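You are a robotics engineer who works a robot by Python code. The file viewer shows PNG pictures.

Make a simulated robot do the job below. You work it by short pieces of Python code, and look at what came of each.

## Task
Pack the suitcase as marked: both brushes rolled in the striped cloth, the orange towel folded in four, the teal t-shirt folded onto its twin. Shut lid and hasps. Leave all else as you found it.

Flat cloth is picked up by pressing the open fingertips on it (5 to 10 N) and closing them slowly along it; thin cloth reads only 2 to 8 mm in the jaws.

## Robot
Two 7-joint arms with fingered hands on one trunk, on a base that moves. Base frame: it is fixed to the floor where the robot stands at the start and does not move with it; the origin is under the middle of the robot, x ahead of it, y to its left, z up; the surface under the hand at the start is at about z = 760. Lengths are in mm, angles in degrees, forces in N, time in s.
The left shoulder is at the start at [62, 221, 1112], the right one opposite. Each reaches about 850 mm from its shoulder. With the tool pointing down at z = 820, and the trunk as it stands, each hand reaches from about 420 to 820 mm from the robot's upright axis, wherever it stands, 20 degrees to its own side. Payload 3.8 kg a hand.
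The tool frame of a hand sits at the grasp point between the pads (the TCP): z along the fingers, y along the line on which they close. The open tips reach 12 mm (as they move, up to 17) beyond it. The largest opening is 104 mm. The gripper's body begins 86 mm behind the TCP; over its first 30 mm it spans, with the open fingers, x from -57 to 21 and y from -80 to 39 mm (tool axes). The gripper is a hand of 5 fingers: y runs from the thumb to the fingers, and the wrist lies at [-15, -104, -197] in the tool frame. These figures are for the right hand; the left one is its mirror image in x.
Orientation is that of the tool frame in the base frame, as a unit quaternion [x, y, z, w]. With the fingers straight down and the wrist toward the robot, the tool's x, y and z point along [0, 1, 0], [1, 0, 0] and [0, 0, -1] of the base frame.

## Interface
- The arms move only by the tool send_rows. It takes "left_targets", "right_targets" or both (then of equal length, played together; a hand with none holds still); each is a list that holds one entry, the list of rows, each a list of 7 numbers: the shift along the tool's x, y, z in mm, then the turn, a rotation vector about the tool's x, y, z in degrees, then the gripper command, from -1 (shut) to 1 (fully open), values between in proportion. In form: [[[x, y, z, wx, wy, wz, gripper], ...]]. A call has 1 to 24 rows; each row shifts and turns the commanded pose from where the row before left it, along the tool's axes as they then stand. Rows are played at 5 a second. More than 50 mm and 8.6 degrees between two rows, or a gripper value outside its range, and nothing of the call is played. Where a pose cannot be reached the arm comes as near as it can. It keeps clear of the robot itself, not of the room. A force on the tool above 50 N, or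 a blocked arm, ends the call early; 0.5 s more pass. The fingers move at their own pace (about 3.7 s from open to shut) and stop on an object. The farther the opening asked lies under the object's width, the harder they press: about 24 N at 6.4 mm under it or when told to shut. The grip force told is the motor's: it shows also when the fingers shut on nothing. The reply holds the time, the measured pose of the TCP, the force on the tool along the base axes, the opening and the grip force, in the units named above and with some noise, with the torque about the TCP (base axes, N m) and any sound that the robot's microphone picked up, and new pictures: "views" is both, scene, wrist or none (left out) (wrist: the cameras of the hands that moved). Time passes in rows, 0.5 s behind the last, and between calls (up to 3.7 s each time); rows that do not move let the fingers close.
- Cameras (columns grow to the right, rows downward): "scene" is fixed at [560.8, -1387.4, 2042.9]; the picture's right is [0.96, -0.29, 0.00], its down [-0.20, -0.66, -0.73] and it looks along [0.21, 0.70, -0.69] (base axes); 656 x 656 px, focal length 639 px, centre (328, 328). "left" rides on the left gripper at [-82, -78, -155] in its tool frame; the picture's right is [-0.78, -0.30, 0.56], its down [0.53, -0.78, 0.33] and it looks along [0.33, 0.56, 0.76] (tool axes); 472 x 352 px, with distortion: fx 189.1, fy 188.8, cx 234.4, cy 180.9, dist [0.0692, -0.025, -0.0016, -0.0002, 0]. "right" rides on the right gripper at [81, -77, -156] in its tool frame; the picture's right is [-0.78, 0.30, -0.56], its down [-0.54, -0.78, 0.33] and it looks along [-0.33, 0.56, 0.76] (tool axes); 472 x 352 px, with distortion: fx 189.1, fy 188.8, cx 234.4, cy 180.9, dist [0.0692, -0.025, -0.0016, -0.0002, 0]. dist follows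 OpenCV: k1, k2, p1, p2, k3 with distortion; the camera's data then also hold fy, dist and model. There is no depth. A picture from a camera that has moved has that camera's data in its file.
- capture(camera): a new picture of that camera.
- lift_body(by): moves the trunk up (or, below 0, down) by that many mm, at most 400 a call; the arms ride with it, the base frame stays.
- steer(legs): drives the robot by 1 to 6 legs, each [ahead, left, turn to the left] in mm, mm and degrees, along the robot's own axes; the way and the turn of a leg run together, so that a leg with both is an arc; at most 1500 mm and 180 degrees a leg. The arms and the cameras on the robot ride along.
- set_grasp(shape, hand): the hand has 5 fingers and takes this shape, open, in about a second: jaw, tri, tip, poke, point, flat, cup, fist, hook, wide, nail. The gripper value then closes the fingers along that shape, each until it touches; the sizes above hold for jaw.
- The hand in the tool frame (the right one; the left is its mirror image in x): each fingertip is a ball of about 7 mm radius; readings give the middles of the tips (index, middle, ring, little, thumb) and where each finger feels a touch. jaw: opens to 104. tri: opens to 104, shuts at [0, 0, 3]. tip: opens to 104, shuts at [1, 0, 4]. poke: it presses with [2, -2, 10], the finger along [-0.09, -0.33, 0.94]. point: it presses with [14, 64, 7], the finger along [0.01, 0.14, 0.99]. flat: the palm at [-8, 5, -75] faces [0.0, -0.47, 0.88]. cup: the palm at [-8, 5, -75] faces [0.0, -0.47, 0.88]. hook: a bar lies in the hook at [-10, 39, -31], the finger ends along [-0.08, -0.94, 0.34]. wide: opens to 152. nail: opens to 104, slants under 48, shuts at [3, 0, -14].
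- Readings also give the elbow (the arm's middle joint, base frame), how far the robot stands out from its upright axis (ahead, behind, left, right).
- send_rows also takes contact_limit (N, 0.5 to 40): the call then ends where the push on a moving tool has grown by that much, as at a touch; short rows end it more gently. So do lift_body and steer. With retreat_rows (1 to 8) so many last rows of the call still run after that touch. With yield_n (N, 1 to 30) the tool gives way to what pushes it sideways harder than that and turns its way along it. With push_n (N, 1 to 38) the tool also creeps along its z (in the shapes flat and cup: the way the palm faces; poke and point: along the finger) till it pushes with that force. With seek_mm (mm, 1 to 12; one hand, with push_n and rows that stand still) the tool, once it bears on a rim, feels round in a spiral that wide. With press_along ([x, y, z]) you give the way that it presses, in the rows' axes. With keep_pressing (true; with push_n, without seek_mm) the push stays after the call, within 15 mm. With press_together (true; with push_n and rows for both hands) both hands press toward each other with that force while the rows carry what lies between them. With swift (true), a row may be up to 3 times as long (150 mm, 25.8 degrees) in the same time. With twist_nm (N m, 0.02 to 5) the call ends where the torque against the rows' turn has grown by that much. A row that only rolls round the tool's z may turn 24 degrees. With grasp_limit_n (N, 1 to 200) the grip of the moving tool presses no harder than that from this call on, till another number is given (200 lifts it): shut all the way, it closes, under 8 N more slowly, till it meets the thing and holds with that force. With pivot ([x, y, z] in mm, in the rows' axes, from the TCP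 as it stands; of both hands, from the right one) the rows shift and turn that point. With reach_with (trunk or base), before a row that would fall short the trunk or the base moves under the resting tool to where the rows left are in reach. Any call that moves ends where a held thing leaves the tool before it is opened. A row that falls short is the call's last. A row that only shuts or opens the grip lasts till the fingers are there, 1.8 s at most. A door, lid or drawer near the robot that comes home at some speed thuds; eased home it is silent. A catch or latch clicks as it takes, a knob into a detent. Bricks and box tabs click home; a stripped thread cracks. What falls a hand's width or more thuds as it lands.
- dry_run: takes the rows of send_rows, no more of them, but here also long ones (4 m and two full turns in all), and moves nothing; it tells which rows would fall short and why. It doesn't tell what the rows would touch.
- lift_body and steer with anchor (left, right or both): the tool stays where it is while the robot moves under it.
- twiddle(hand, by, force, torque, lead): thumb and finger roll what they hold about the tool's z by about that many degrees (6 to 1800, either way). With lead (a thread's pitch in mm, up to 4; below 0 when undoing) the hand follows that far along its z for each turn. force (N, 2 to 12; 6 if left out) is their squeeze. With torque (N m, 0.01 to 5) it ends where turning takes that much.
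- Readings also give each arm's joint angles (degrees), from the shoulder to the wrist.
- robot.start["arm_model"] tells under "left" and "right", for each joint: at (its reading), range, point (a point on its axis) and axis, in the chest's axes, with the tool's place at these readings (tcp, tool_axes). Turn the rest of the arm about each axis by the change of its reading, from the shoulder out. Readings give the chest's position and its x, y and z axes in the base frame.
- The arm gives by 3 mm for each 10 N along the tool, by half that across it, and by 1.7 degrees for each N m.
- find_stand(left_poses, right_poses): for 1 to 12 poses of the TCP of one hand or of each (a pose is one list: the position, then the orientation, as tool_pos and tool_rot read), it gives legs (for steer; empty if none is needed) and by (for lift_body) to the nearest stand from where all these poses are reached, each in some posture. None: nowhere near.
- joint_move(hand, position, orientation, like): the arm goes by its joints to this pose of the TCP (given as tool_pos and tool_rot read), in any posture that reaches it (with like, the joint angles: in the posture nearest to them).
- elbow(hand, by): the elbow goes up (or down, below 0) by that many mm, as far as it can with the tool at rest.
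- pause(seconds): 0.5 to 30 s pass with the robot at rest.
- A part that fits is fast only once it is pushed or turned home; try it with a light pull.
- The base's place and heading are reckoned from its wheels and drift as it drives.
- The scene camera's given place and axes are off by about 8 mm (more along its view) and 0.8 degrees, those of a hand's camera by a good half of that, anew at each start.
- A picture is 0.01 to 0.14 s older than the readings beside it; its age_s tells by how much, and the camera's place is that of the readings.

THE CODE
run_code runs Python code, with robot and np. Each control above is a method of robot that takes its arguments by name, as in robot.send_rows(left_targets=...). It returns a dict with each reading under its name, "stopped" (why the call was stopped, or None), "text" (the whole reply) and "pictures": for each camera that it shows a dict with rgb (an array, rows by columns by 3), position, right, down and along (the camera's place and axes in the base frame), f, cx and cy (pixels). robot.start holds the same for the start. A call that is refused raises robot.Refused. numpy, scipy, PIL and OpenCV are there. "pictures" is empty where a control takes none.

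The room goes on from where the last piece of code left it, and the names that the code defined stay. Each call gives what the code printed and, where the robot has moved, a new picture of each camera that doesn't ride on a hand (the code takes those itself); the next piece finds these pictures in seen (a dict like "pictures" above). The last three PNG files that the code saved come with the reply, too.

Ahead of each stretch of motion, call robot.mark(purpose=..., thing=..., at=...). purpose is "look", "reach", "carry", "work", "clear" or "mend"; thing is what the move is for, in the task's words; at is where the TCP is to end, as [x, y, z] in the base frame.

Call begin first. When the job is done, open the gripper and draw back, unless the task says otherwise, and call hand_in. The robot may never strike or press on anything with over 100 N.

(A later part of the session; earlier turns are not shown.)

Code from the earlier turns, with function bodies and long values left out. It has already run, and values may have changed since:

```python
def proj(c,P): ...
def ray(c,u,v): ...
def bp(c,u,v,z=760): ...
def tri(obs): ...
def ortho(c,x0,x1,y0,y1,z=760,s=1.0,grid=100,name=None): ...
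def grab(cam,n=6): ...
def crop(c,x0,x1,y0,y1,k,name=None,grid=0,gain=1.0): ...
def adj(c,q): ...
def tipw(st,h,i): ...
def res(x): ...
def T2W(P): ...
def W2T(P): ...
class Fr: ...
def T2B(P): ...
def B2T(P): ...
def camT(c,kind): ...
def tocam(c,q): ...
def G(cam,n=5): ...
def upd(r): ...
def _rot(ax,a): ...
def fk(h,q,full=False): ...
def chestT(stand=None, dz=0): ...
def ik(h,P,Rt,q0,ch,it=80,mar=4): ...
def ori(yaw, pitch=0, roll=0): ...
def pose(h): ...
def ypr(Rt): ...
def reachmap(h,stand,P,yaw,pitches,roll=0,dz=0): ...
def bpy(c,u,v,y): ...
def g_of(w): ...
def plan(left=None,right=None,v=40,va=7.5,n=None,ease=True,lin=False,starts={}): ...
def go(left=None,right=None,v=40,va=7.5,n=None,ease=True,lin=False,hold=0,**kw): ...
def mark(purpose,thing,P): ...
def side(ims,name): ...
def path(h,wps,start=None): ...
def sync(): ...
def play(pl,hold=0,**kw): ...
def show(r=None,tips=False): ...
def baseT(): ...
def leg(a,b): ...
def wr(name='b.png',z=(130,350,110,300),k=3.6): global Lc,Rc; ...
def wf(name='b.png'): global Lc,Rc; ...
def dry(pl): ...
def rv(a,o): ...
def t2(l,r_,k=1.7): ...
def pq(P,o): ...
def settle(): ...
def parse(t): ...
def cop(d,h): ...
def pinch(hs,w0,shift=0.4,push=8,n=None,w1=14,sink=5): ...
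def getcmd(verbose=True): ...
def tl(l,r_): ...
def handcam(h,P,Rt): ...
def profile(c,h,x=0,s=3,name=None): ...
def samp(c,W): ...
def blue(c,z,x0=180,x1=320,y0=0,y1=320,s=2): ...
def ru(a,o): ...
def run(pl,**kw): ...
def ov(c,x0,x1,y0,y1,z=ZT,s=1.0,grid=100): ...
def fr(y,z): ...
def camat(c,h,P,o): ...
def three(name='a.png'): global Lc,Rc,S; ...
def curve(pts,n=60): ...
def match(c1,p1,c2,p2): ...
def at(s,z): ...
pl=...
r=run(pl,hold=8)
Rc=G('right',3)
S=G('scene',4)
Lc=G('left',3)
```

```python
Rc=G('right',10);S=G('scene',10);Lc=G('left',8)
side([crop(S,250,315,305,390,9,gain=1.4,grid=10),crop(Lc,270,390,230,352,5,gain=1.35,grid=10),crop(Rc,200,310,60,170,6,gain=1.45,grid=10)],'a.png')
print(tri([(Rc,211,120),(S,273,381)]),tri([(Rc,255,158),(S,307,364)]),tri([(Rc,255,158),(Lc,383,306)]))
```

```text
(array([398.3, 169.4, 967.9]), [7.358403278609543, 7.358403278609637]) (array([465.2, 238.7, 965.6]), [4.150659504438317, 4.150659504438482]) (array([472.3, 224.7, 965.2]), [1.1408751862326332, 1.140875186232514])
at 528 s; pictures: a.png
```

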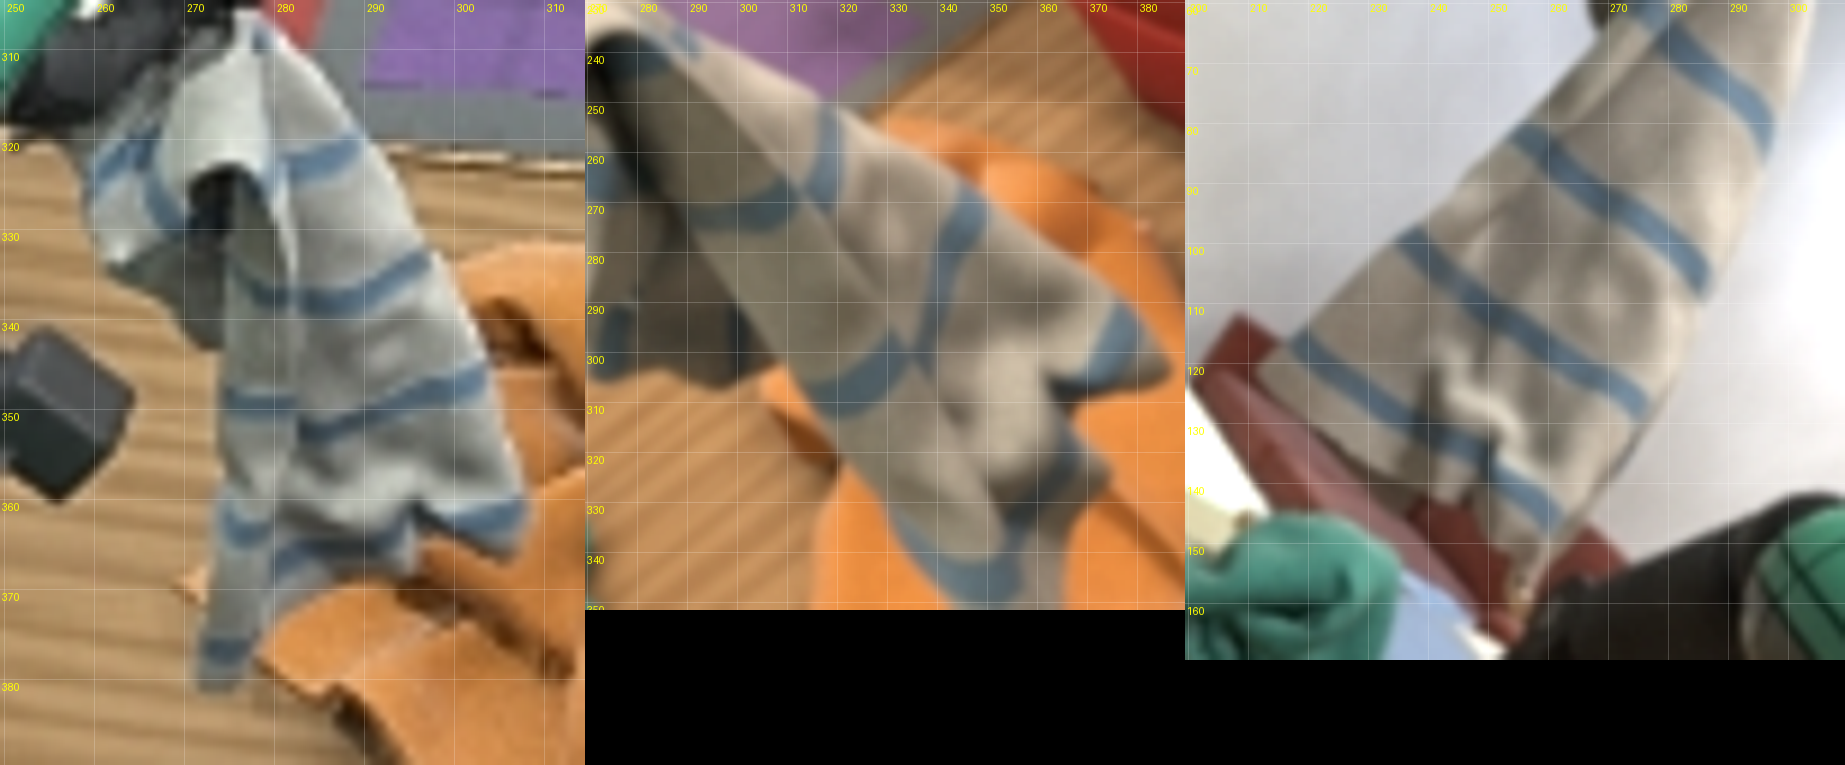

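```python
pl=plan(left=[((385,225,1160),(8,40),0)],v=30,va=7)
r=run(pl,hold=7);show(r)
Rc=G('right',6);S=G('scene',6);Lc=G('left',4)
side([crop(S,235,325,290,410,6,gain=1.4,grid=10),crop(Lc,220,400,190,352,3,gain=1.35,grid=20),crop(Rc,170,330,0,190,4,gain=1.45,grid=20)],'a.png')
```

```text
L [ 385.4  227.  1159.6] ypr [ 7.9 39.7 -0.3] w 0.0 gf 23.7 F [-0.5 -0.7  0.3] q [122, 39, -59, 80, 133, -62, -31]
R [585.9 136.  935.5] ypr [154.8  34.7   0. ] w 40.3 gf 0.1 F [-0.3 -0.9 -0.3] q [120, 91, -88, 122, 147, -44, -55]
t 531.7 stopped None {'left_mean force': [-0.8, -0.44, 0.4], 'right_mean force': [-0.59, -0.63, -0.41]}
at 532 s; pictures: scene, a.png
```

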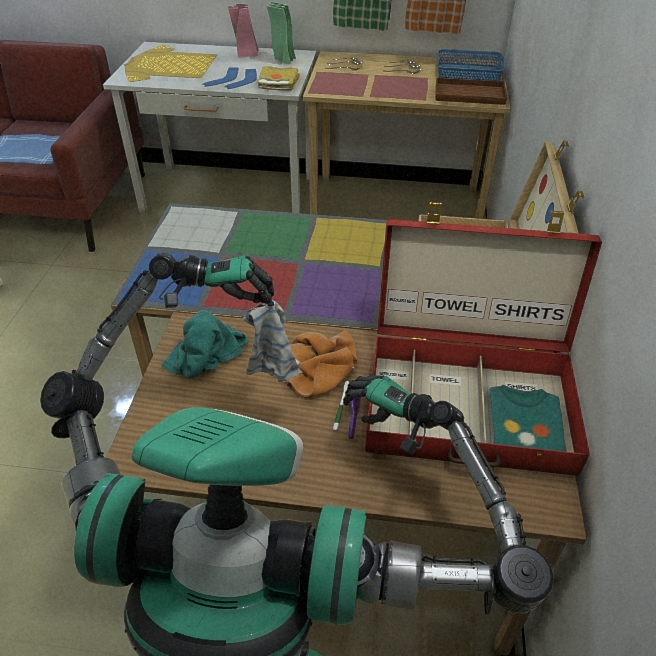

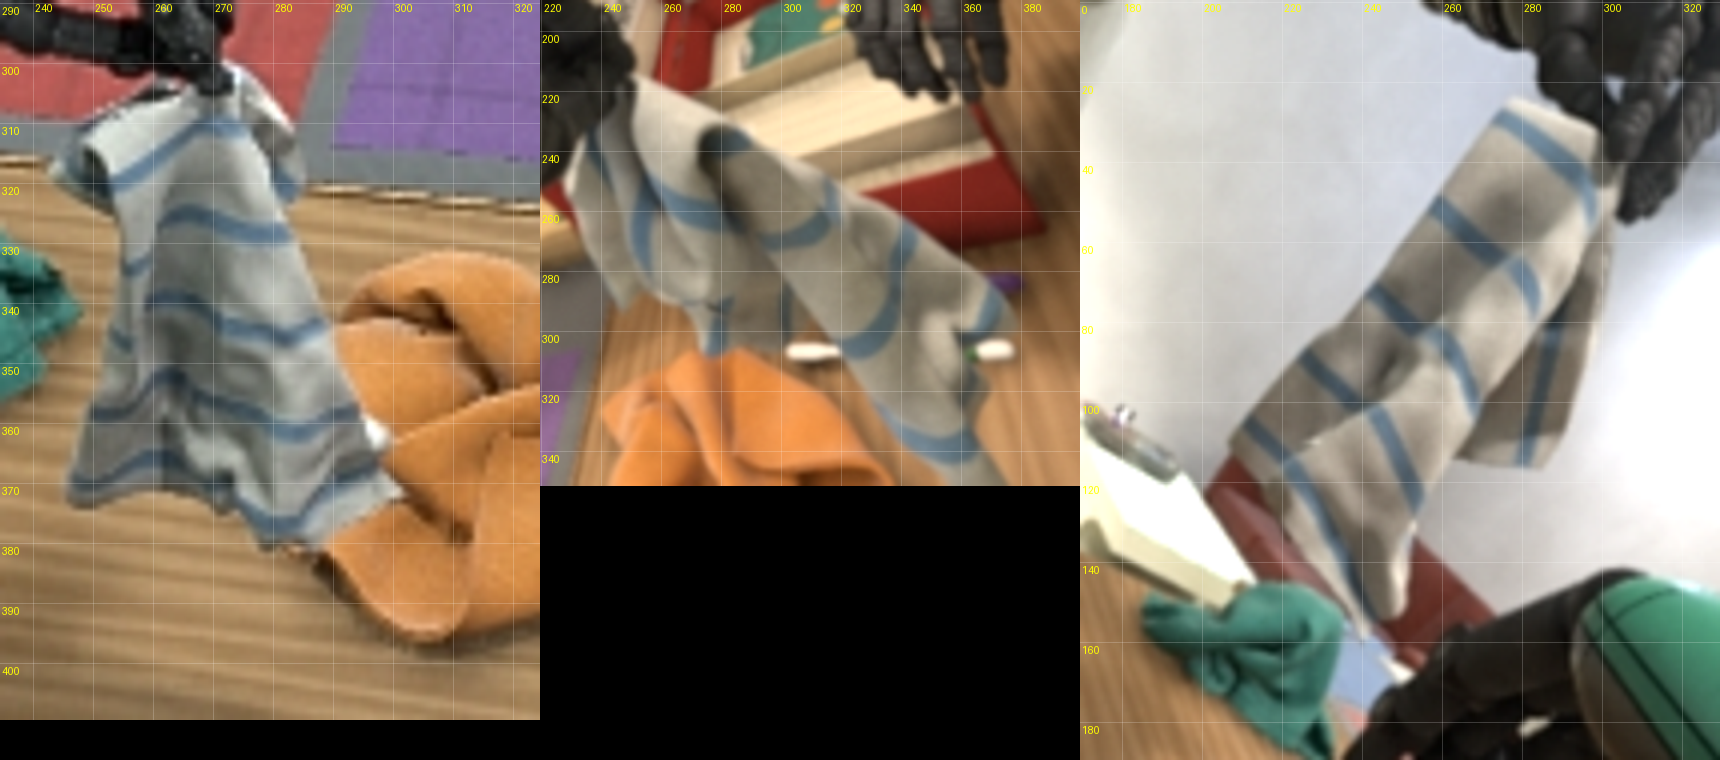

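```python
Rc=G('right',10);S=G('scene',10)
side([crop(S,265,315,335,390,15,gain=1.4,grid=5),crop(Rc,200,280,80,170,9,gain=1.45,grid=10)],'a.png')
for a,b in[((241,160),(301.5,371)),((217,122),(279,380.5)),((249,152),(299,363)),((252,128),(294,357)),((266,105),(289,344))]:
    print(tri([(Rc,a[0]-3,a[1]-1),(S,b[0]-4.5,b[1]+4.5)]),tri([(Rc,*a),(S,*b)]))
```

```text
(array([445.5, 224.2, 942.4]), [1.0824977330348735, 1.0824977330350314]) (array([452.7, 229.8, 947.4]), [5.612868654519727, 5.6128686545195405])
(array([405. , 165.9, 967.4]), [1.5248312117455496, 1.524831211745379]) (array([412.5, 171. , 972.3]), [5.782921845835457, 5.782921845835578])
(array([439. , 232.3, 960.6]), [0.7269473984498271, 0.7269473984500942]) (array([445.9, 238.3, 965.3]), [5.233794995678018, 5.233794995678345])
(array([430.6, 212.6, 997.1]), [3.1957366497017534, 3.195736649701509]) (array([ 437.2,  218.5, 1001.5]), [7.681748784707254, 7.681748784707307])
(array([ 421.1,  212.6, 1038.2]), [2.657470270759054, 2.6574702707591844]) (array([ 427.4,  218.7, 1042.3]), [7.113870949678944, 7.113870949678965])
at 532 s; pictures: a.png
```

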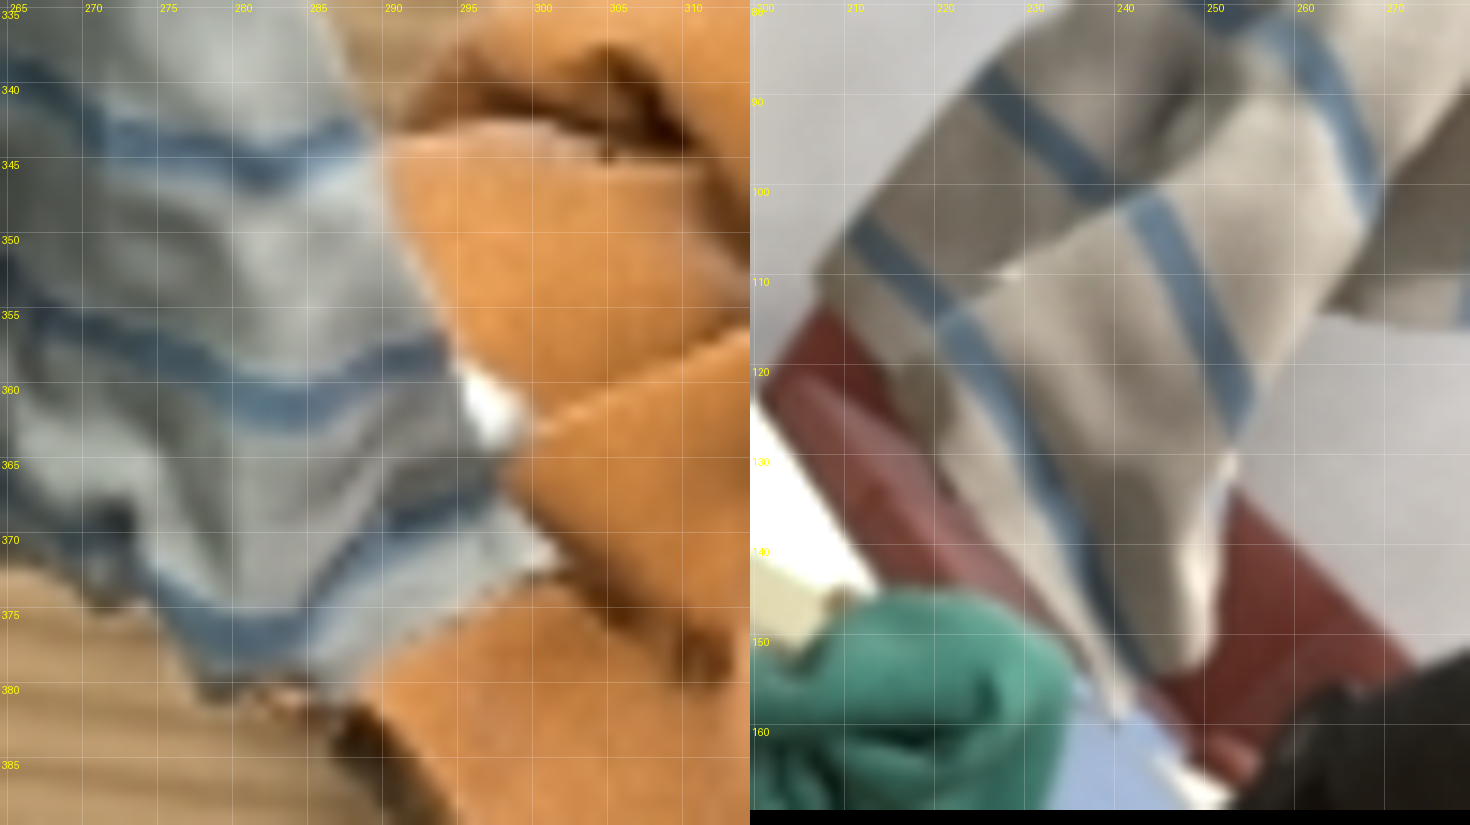

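```python
mark('mend','striped cloth',[250,240,800])
pl=plan(left=[((400,165,1020),(10,25),0),((385,165,965),(10,18),0),((315,205,880),(15,10),0),((250,238,800),(20,6),0)],right=[((570,132,925),(153,25),46),((555,130,910),(152,18),50),((535,128,890),(150,10),54),((520,126,875),(150,5),54)],v=28,va=7)
r=run(pl,hold=1);show(r);wf('w.png')
side([ortho(Lc,200,560,60,340,768,2.4,20),ortho(Rc,200,560,60,340,768,2.4,20)],'a.png')
```

```text
L [248.7 237.5 799.9] ypr [20.   5.6 -0. ] w 0.0 gf 24.0 F [-0.3 -0.3  0.3] q [106, 62, -82, 102, 111, -57, -35]
R [521.2 126.5 875.3] ypr [150.    4.9  -0.2] w 52.4 gf 0.0 F [-0.  -0.1 -0.4] q [127, 70, -91, 126, 106, -56, -6]
t 536.0 stopped None {}
at 536 s; pictures: scene, w.png, a.png
```

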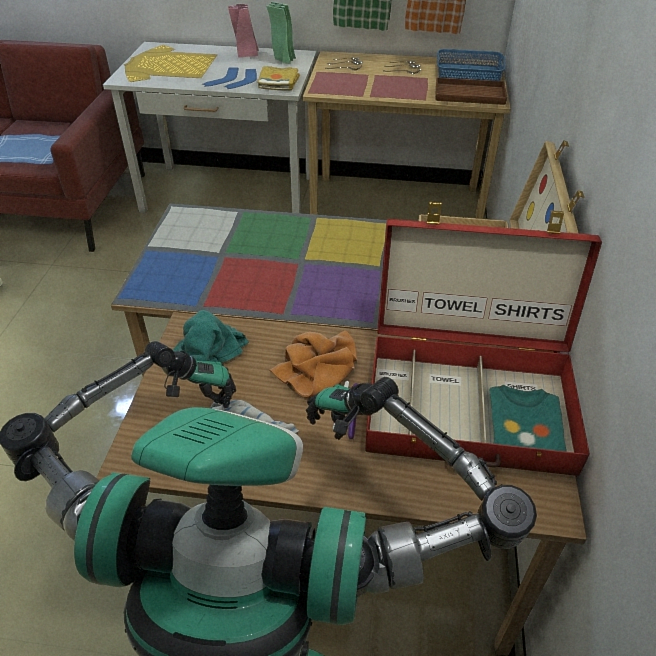

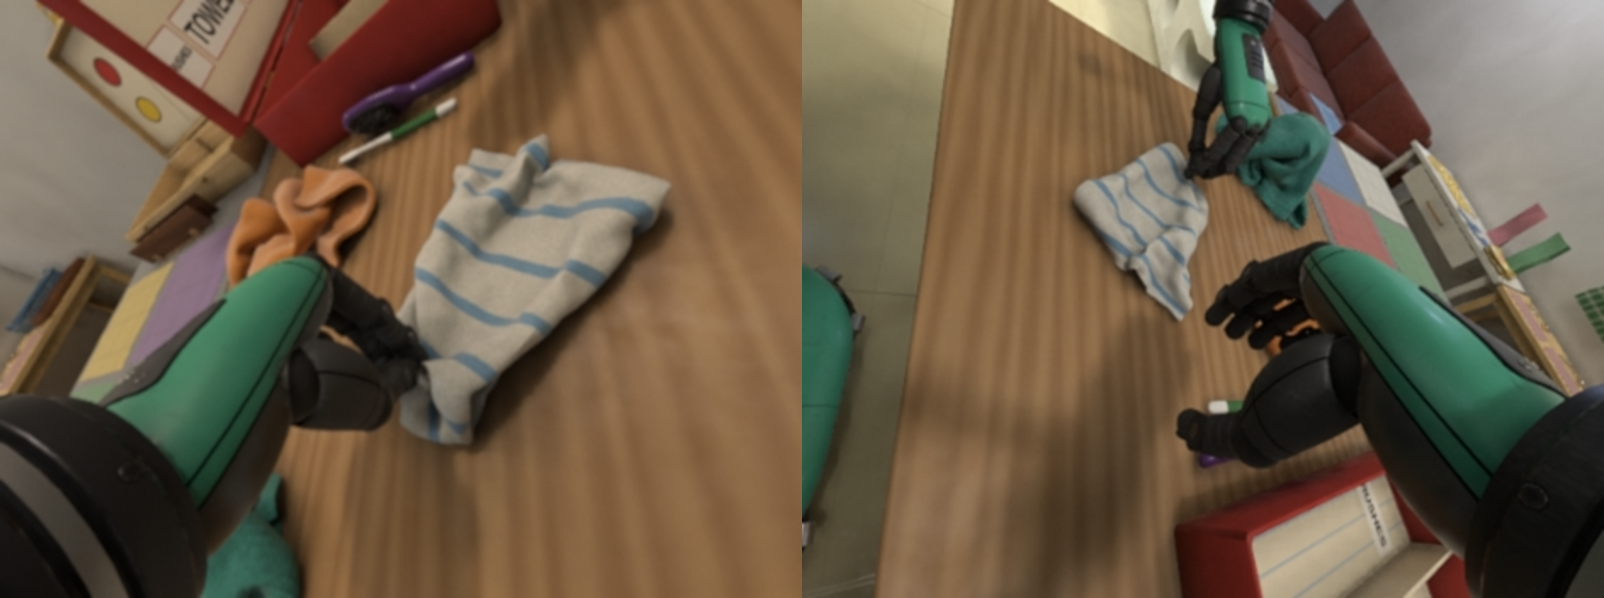

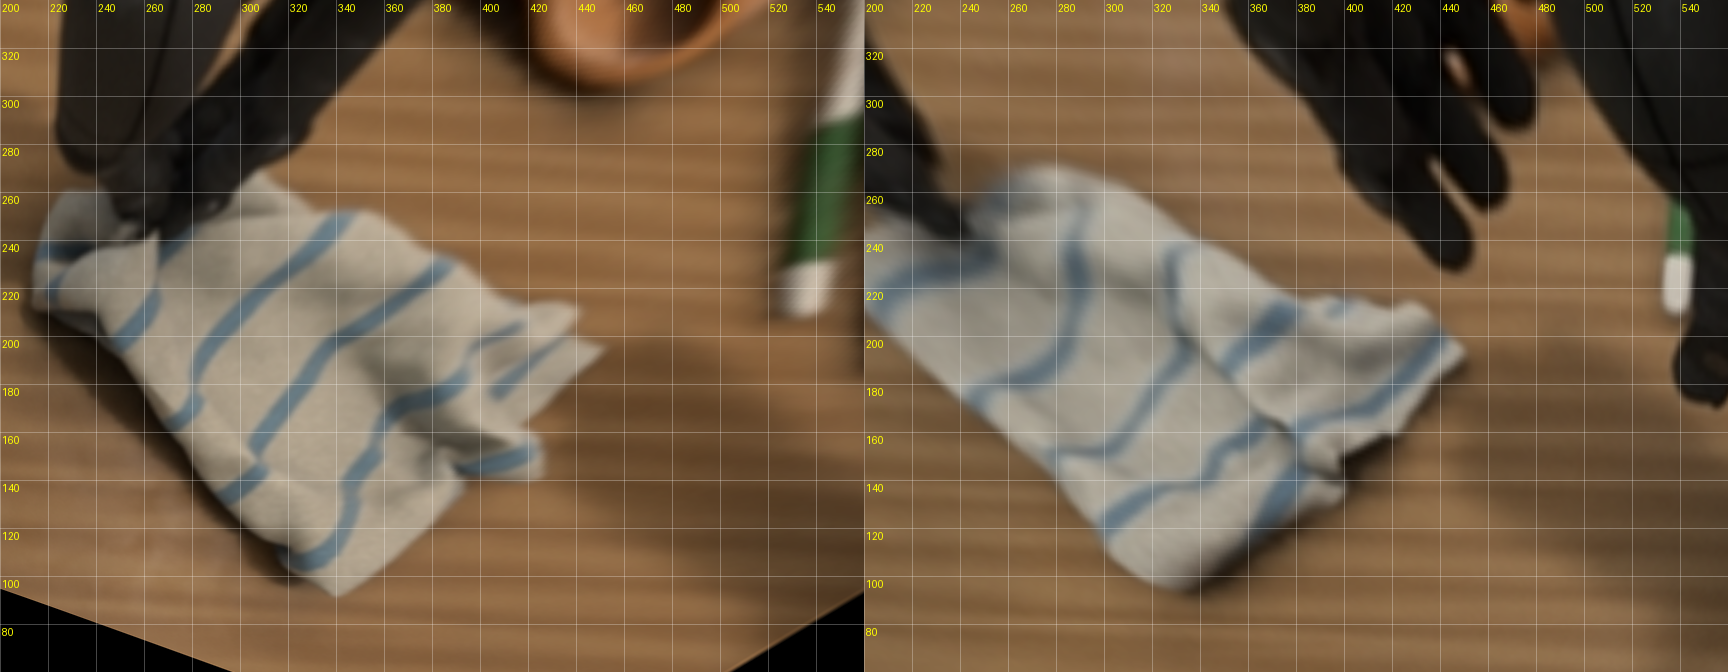

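```python
mark('mend','striped cloth',[419,189,778])
pl=plan(right=[((440,178,825),(157,2),42),((420,188,795),(160,1),42),((419,189,779),(160,1),42)],left=[((245,240,795),(20,5),0),((243,241,790),(20,5),0),((243,241,790),(20,5),40)],v=25)
r=run(pl)
r=pinch(['right'],42,shift=0.3,push=8,sink=4);wf('w.png')
```

```text
z at press {'right': np.float64(772.4)} {'right': (array([ 0.5, -0.6, -9.2]), array([ -3.6, -22.3]))} closing: None [(12.1, 770.6, 10.8)]
L [241.5 240.1 790.7] ypr [19.9  4.6 -0.3] w 40.0 gf 0.1 F [-0.4 -0.4  0.2] q [104, 62, -83, 100, 111, -57, -36]
R [410.1 192.3 770.9] ypr [160.    1.6   0.1] w 5.0 gf 23.7 F [-1.3 -1.2 11.5] q [114, 41, -96, 105, 98, -47, -11]
t 542.9 stopped None {'left_mean force': [-0.48, -0.15, 0.26], 'right_mean force': [-1.04, -0.12, 11.46], 'right_touch': [[8.6, 7.6, 10.9], None, None, None, None]}
at 543 s; pictures: scene, w.png
```

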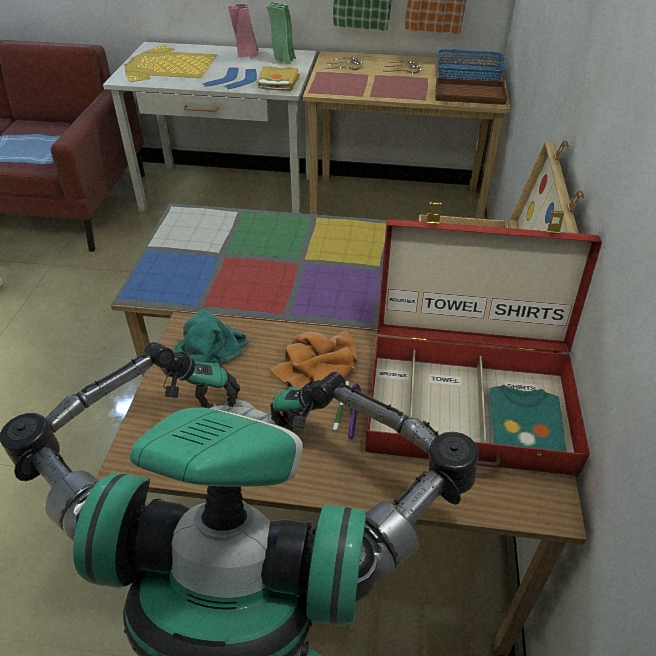

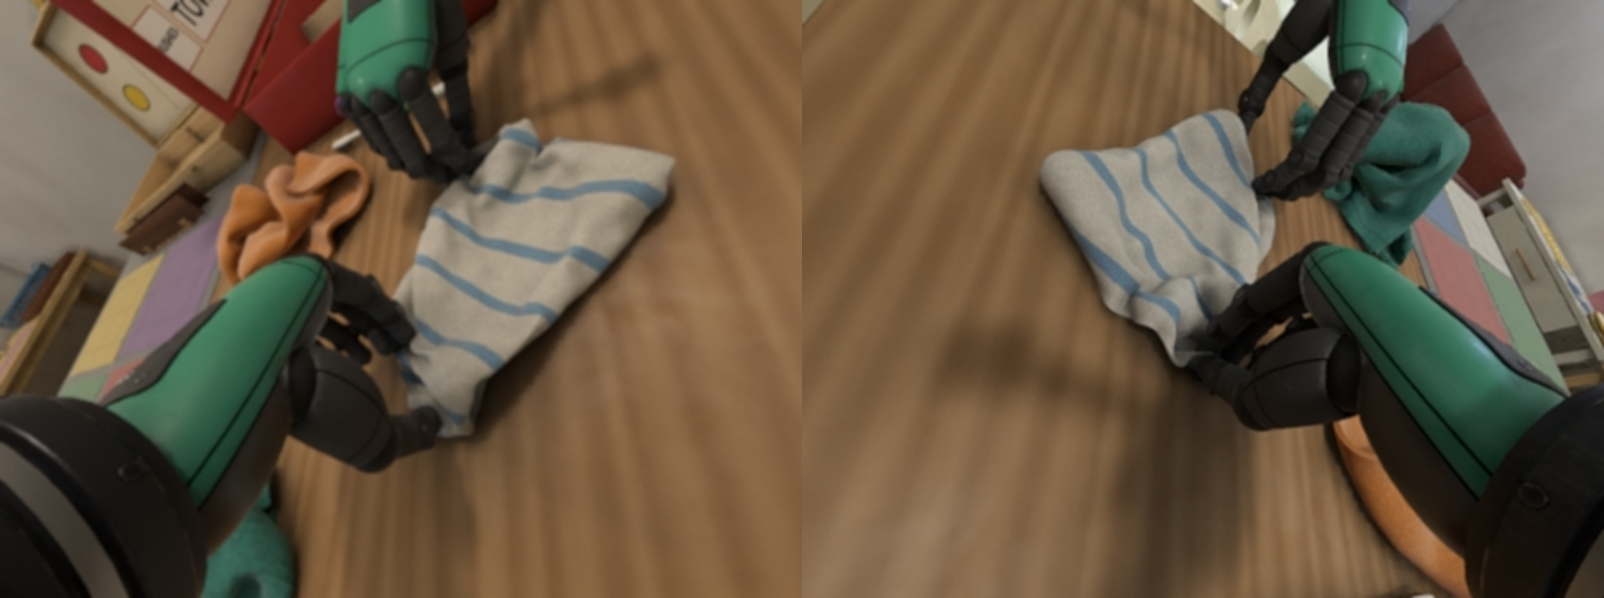

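```python
mark('mend','striped cloth',[400,210,1170])
pl=plan(right=[((410,194,830),(158,4),0),((402,205,1000),(145,25),0),((400,210,1170),(130,42),0)],left=[((232,232,845),(21,10),40),((215,170,905),(24,25),40),((205,135,925),(25,33),40)],v=40,va=7)
r=run(pl,hold=8);show(r,True)
Rc=G('right',3);S=G('scene',5);Lc=G('left',5)
side([crop(S,215,335,280,430,5.5,gain=1.3,grid=20),crop(Lc,100,320,0,240,3,gain=1.45,grid=20),crop(Rc,70,290,170,352,2,gain=1.35,grid=20)],'a.png')
```

```text
!! off by right [-3.4  1.1 -1.1]
L [204.1 136.  926.5] ypr [24.7 32.4 -0.2] w 40.0 gf 0.0 F [-0.7 -0.6  0.5] q [102, 98, -72, 126, 146, -44, -53]
   tips [[-5.4, 26.7, 4.0], [11.2, 27.2, 4.2], [27.5, 26.4, 0.6], [42.2, 30.4, -11.6], [-0.3, -28.0, 3.4]]
R [ 396.6  211.1 1168.9] ypr [130.   41.4  -0.1] w 1.6 gf 24.1 F [-0.4 -0.7 -0.7] q [144, 46, -80, 108, 82, -45, 40]
   tips [[1.7, 9.1, 4.3], [-11.9, 7.7, 2.6], [-27.9, 2.8, 0.0], [-41.7, 4.5, -12.1], [-2.5, 0.1, 0.3]]
t 547.1 stopped None {'left_mean force': [-0.96, -0.38, 0.46], 'right_mean force': [-0.72, -0.38, -0.62]}
at 550 s; pictures: scene, a.png
```

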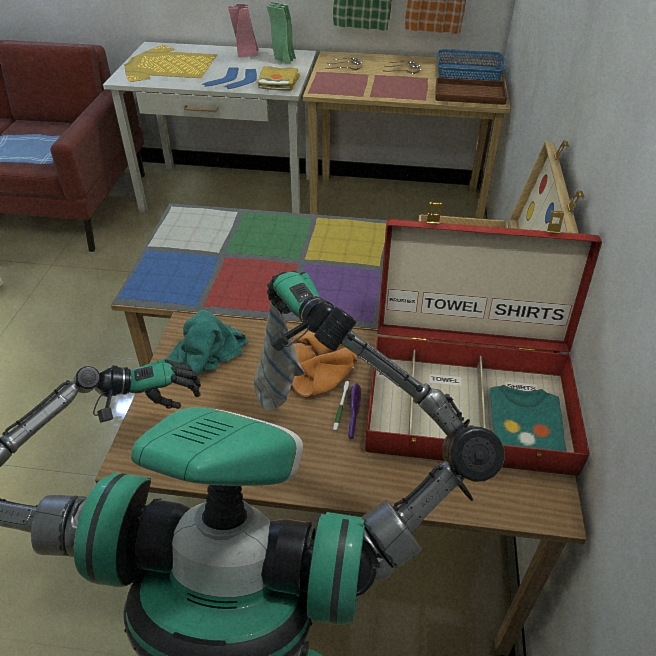

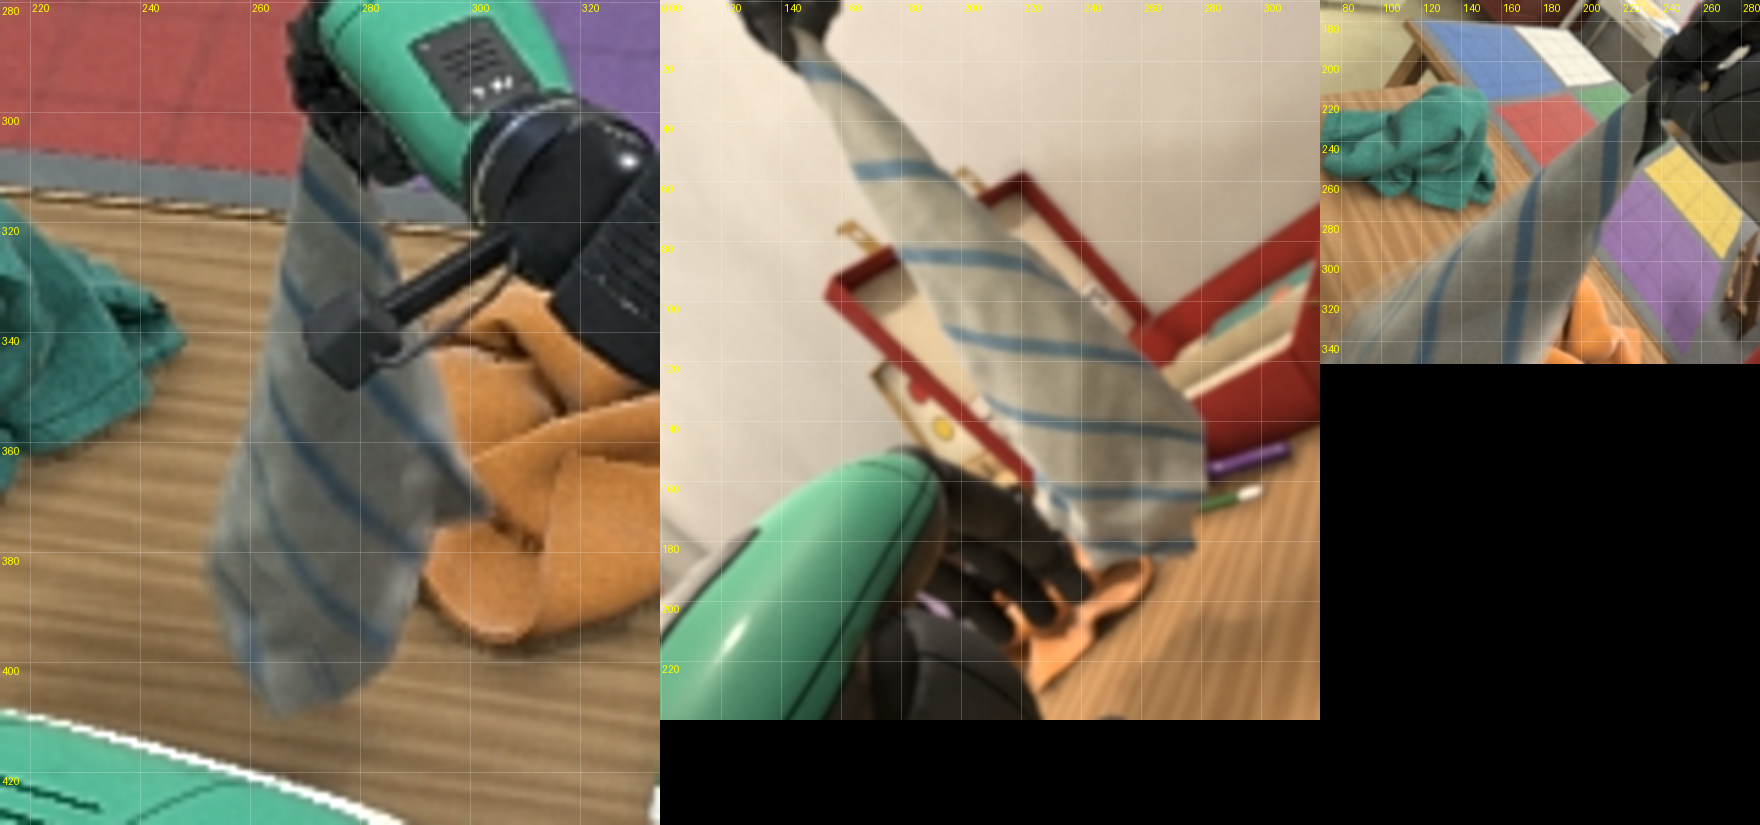

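```python
S=G('scene',10);Lc=G('left',10)
side([crop(S,240,315,335,420,9,gain=1.5,grid=10),crop(Lc,190,300,100,200,8,gain=1.35,grid=10)],'a.png')
```

```text
at 550 s; pictures: a.png
```

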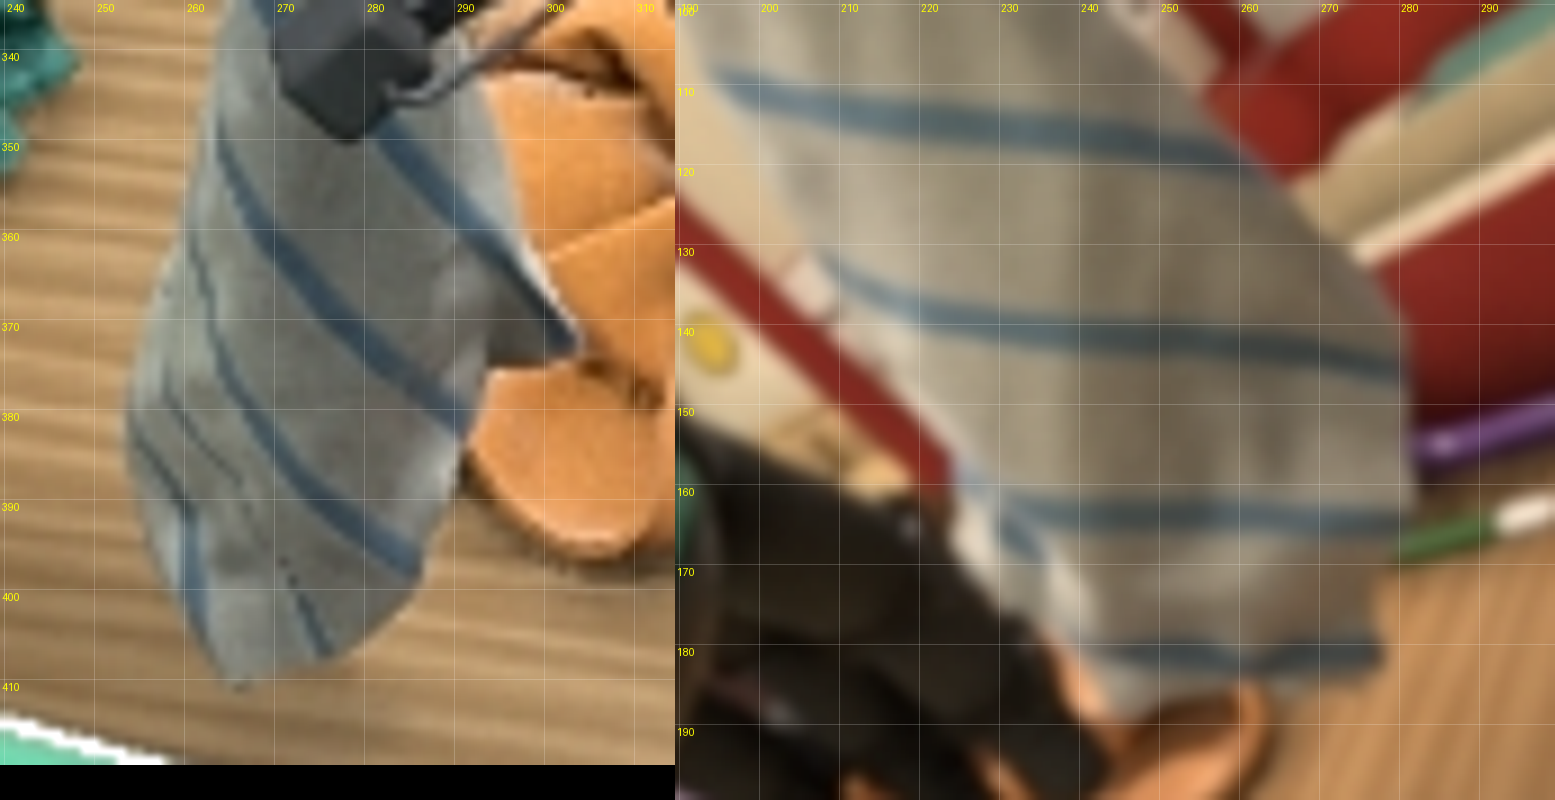

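```python
pl=plan(right=[((410,215,1140),(162,28),0),((420,225,1110),(192,15),0)],v=30,va=7.5)
r=run(pl,hold=6);show(r)
S=G('scene',6);Lc=G('left',6)
side([crop(S,240,340,310,430,6.5,gain=1.5,grid=10),crop(Lc,130,310,30,220,4.2,gain=1.35,grid=10)],'a.png')
```

```text
!! off by right [-2.2  0.9 -0.8]
L [204.  136.1 926. ] ypr [24.7 32.4 -0.2] w 40.0 gf 0.0 F [-0.5 -0.9  0.5] q [102, 98, -72, 126, 146, -44, -53]
R [ 417.8  225.9 1109.2] ypr [-168.    14.5    0.3] w 1.2 gf 24.3 F [ 0.  -0.3 -0.5] q [132, 15, -67, 44, 134, -99, -53]
t 553.7 stopped None {'left_mean force': [-0.95, -0.48, 0.58], 'right_mean force': [-0.07, -0.26, -0.53]}
at 557 s; pictures: scene, a.png
```

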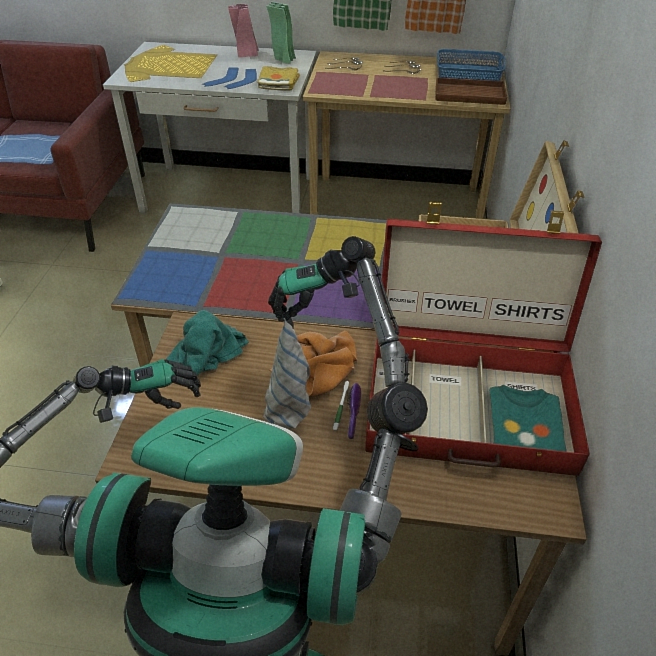

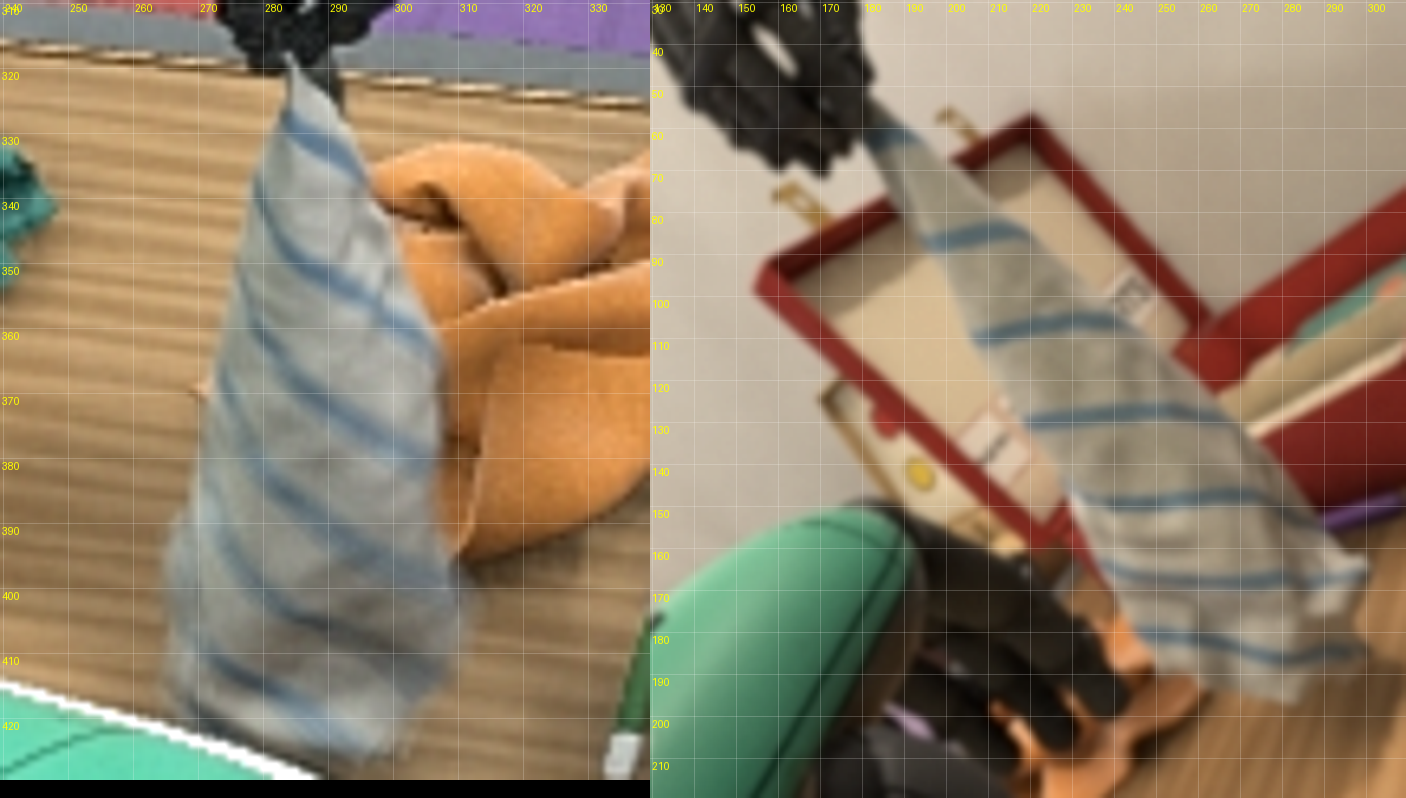

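```python
S=G('scene',8);Lc=G('left',8);Rc=G('right',4)
side([crop(S,250,325,310,435,6,gain=1.5,grid=10),crop(Lc,170,310,50,220,4.4,gain=1.35,grid=10),crop(Rc,100,300,170,352,3,gain=1.35,grid=20)],'a.png')
```

```text
at 557 s; pictures: a.png
```

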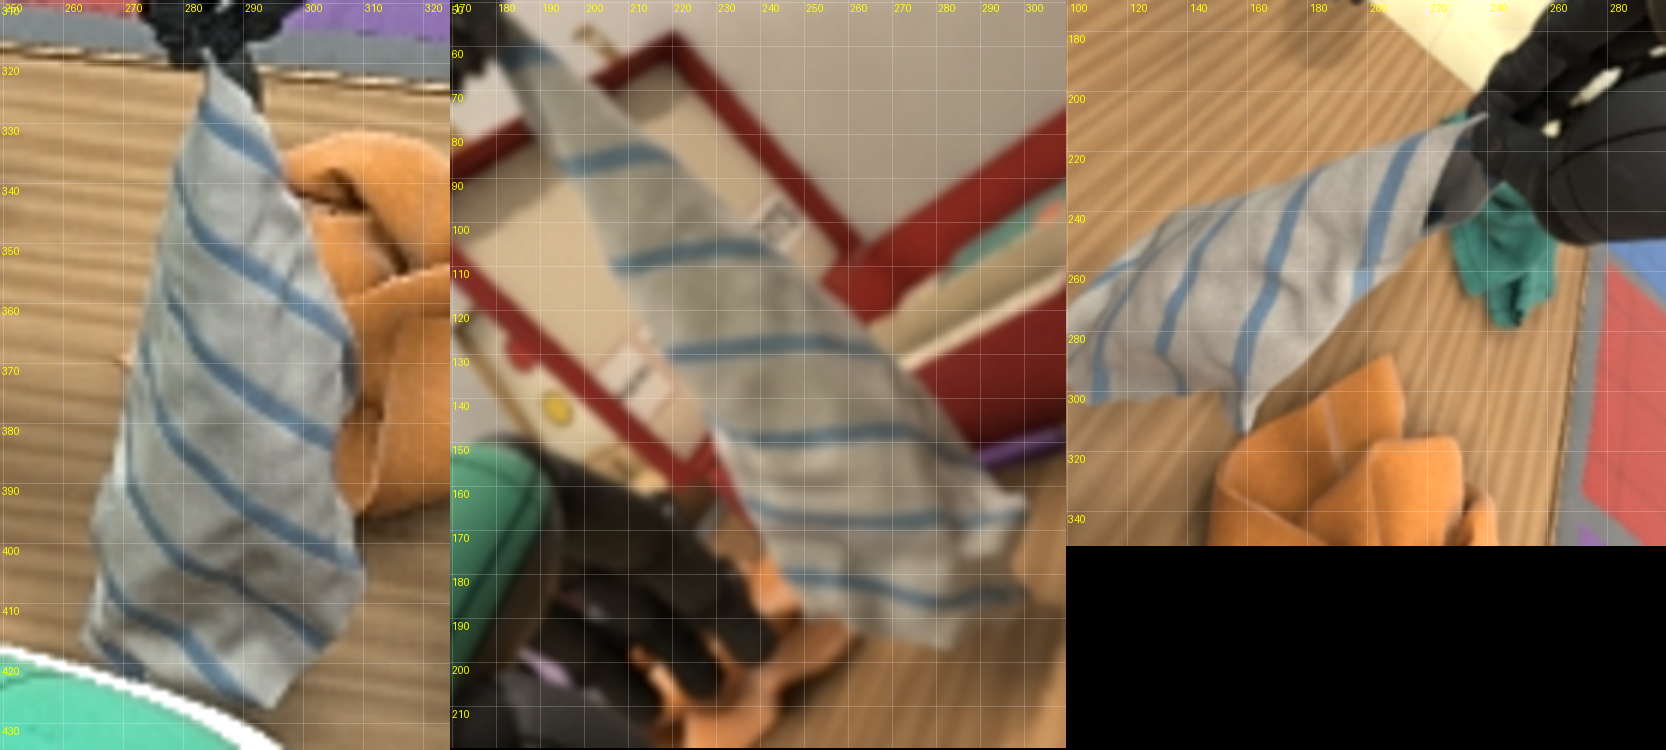

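```python
mark('mend','striped cloth',[440,70,860])
pl=plan(right=[((385,265,1075),(186,10),0),((390,225,1010),(182,8),0),((415,140,925),(175,6),0),((445,70,860),(168,4),0)],left=[((200,145,922),(24,28),42),((198,160,915),(24,22),44),((198,180,905),(24,14),48),((200,195,895),(24,8),50)],v=28,va=7)
r=run(pl,hold=2);show(r);wf('w.png');S=G('scene',5)
side([ortho(Lc,200,560,20,360,768,2.4,20),ortho(S,200,560,20,360,768,2.4,20)],'a.png')
```

```text
L [199.2 195.3 895.2] ypr [24.   7.5 -0.3] w 48.4 gf 0.0 F [-0.1 -0.4  0.3] q [108, 74, -70, 110, 116, -67, -29]
R [445.1  70.3 859.8] ypr [168.2   3.3  -0. ] w 1.2 gf 23.3 F [-0.  -0.1 -0.1] q [118, 59, -83, 130, 107, -58, -10]
t 559.9 stopped None {'left_mean force': [-0.7, -0.07, 0.2], 'right_mean force': [-0.22, -0.24, -0.26]}
at 560 s; pictures: scene, w.png, a.png
```

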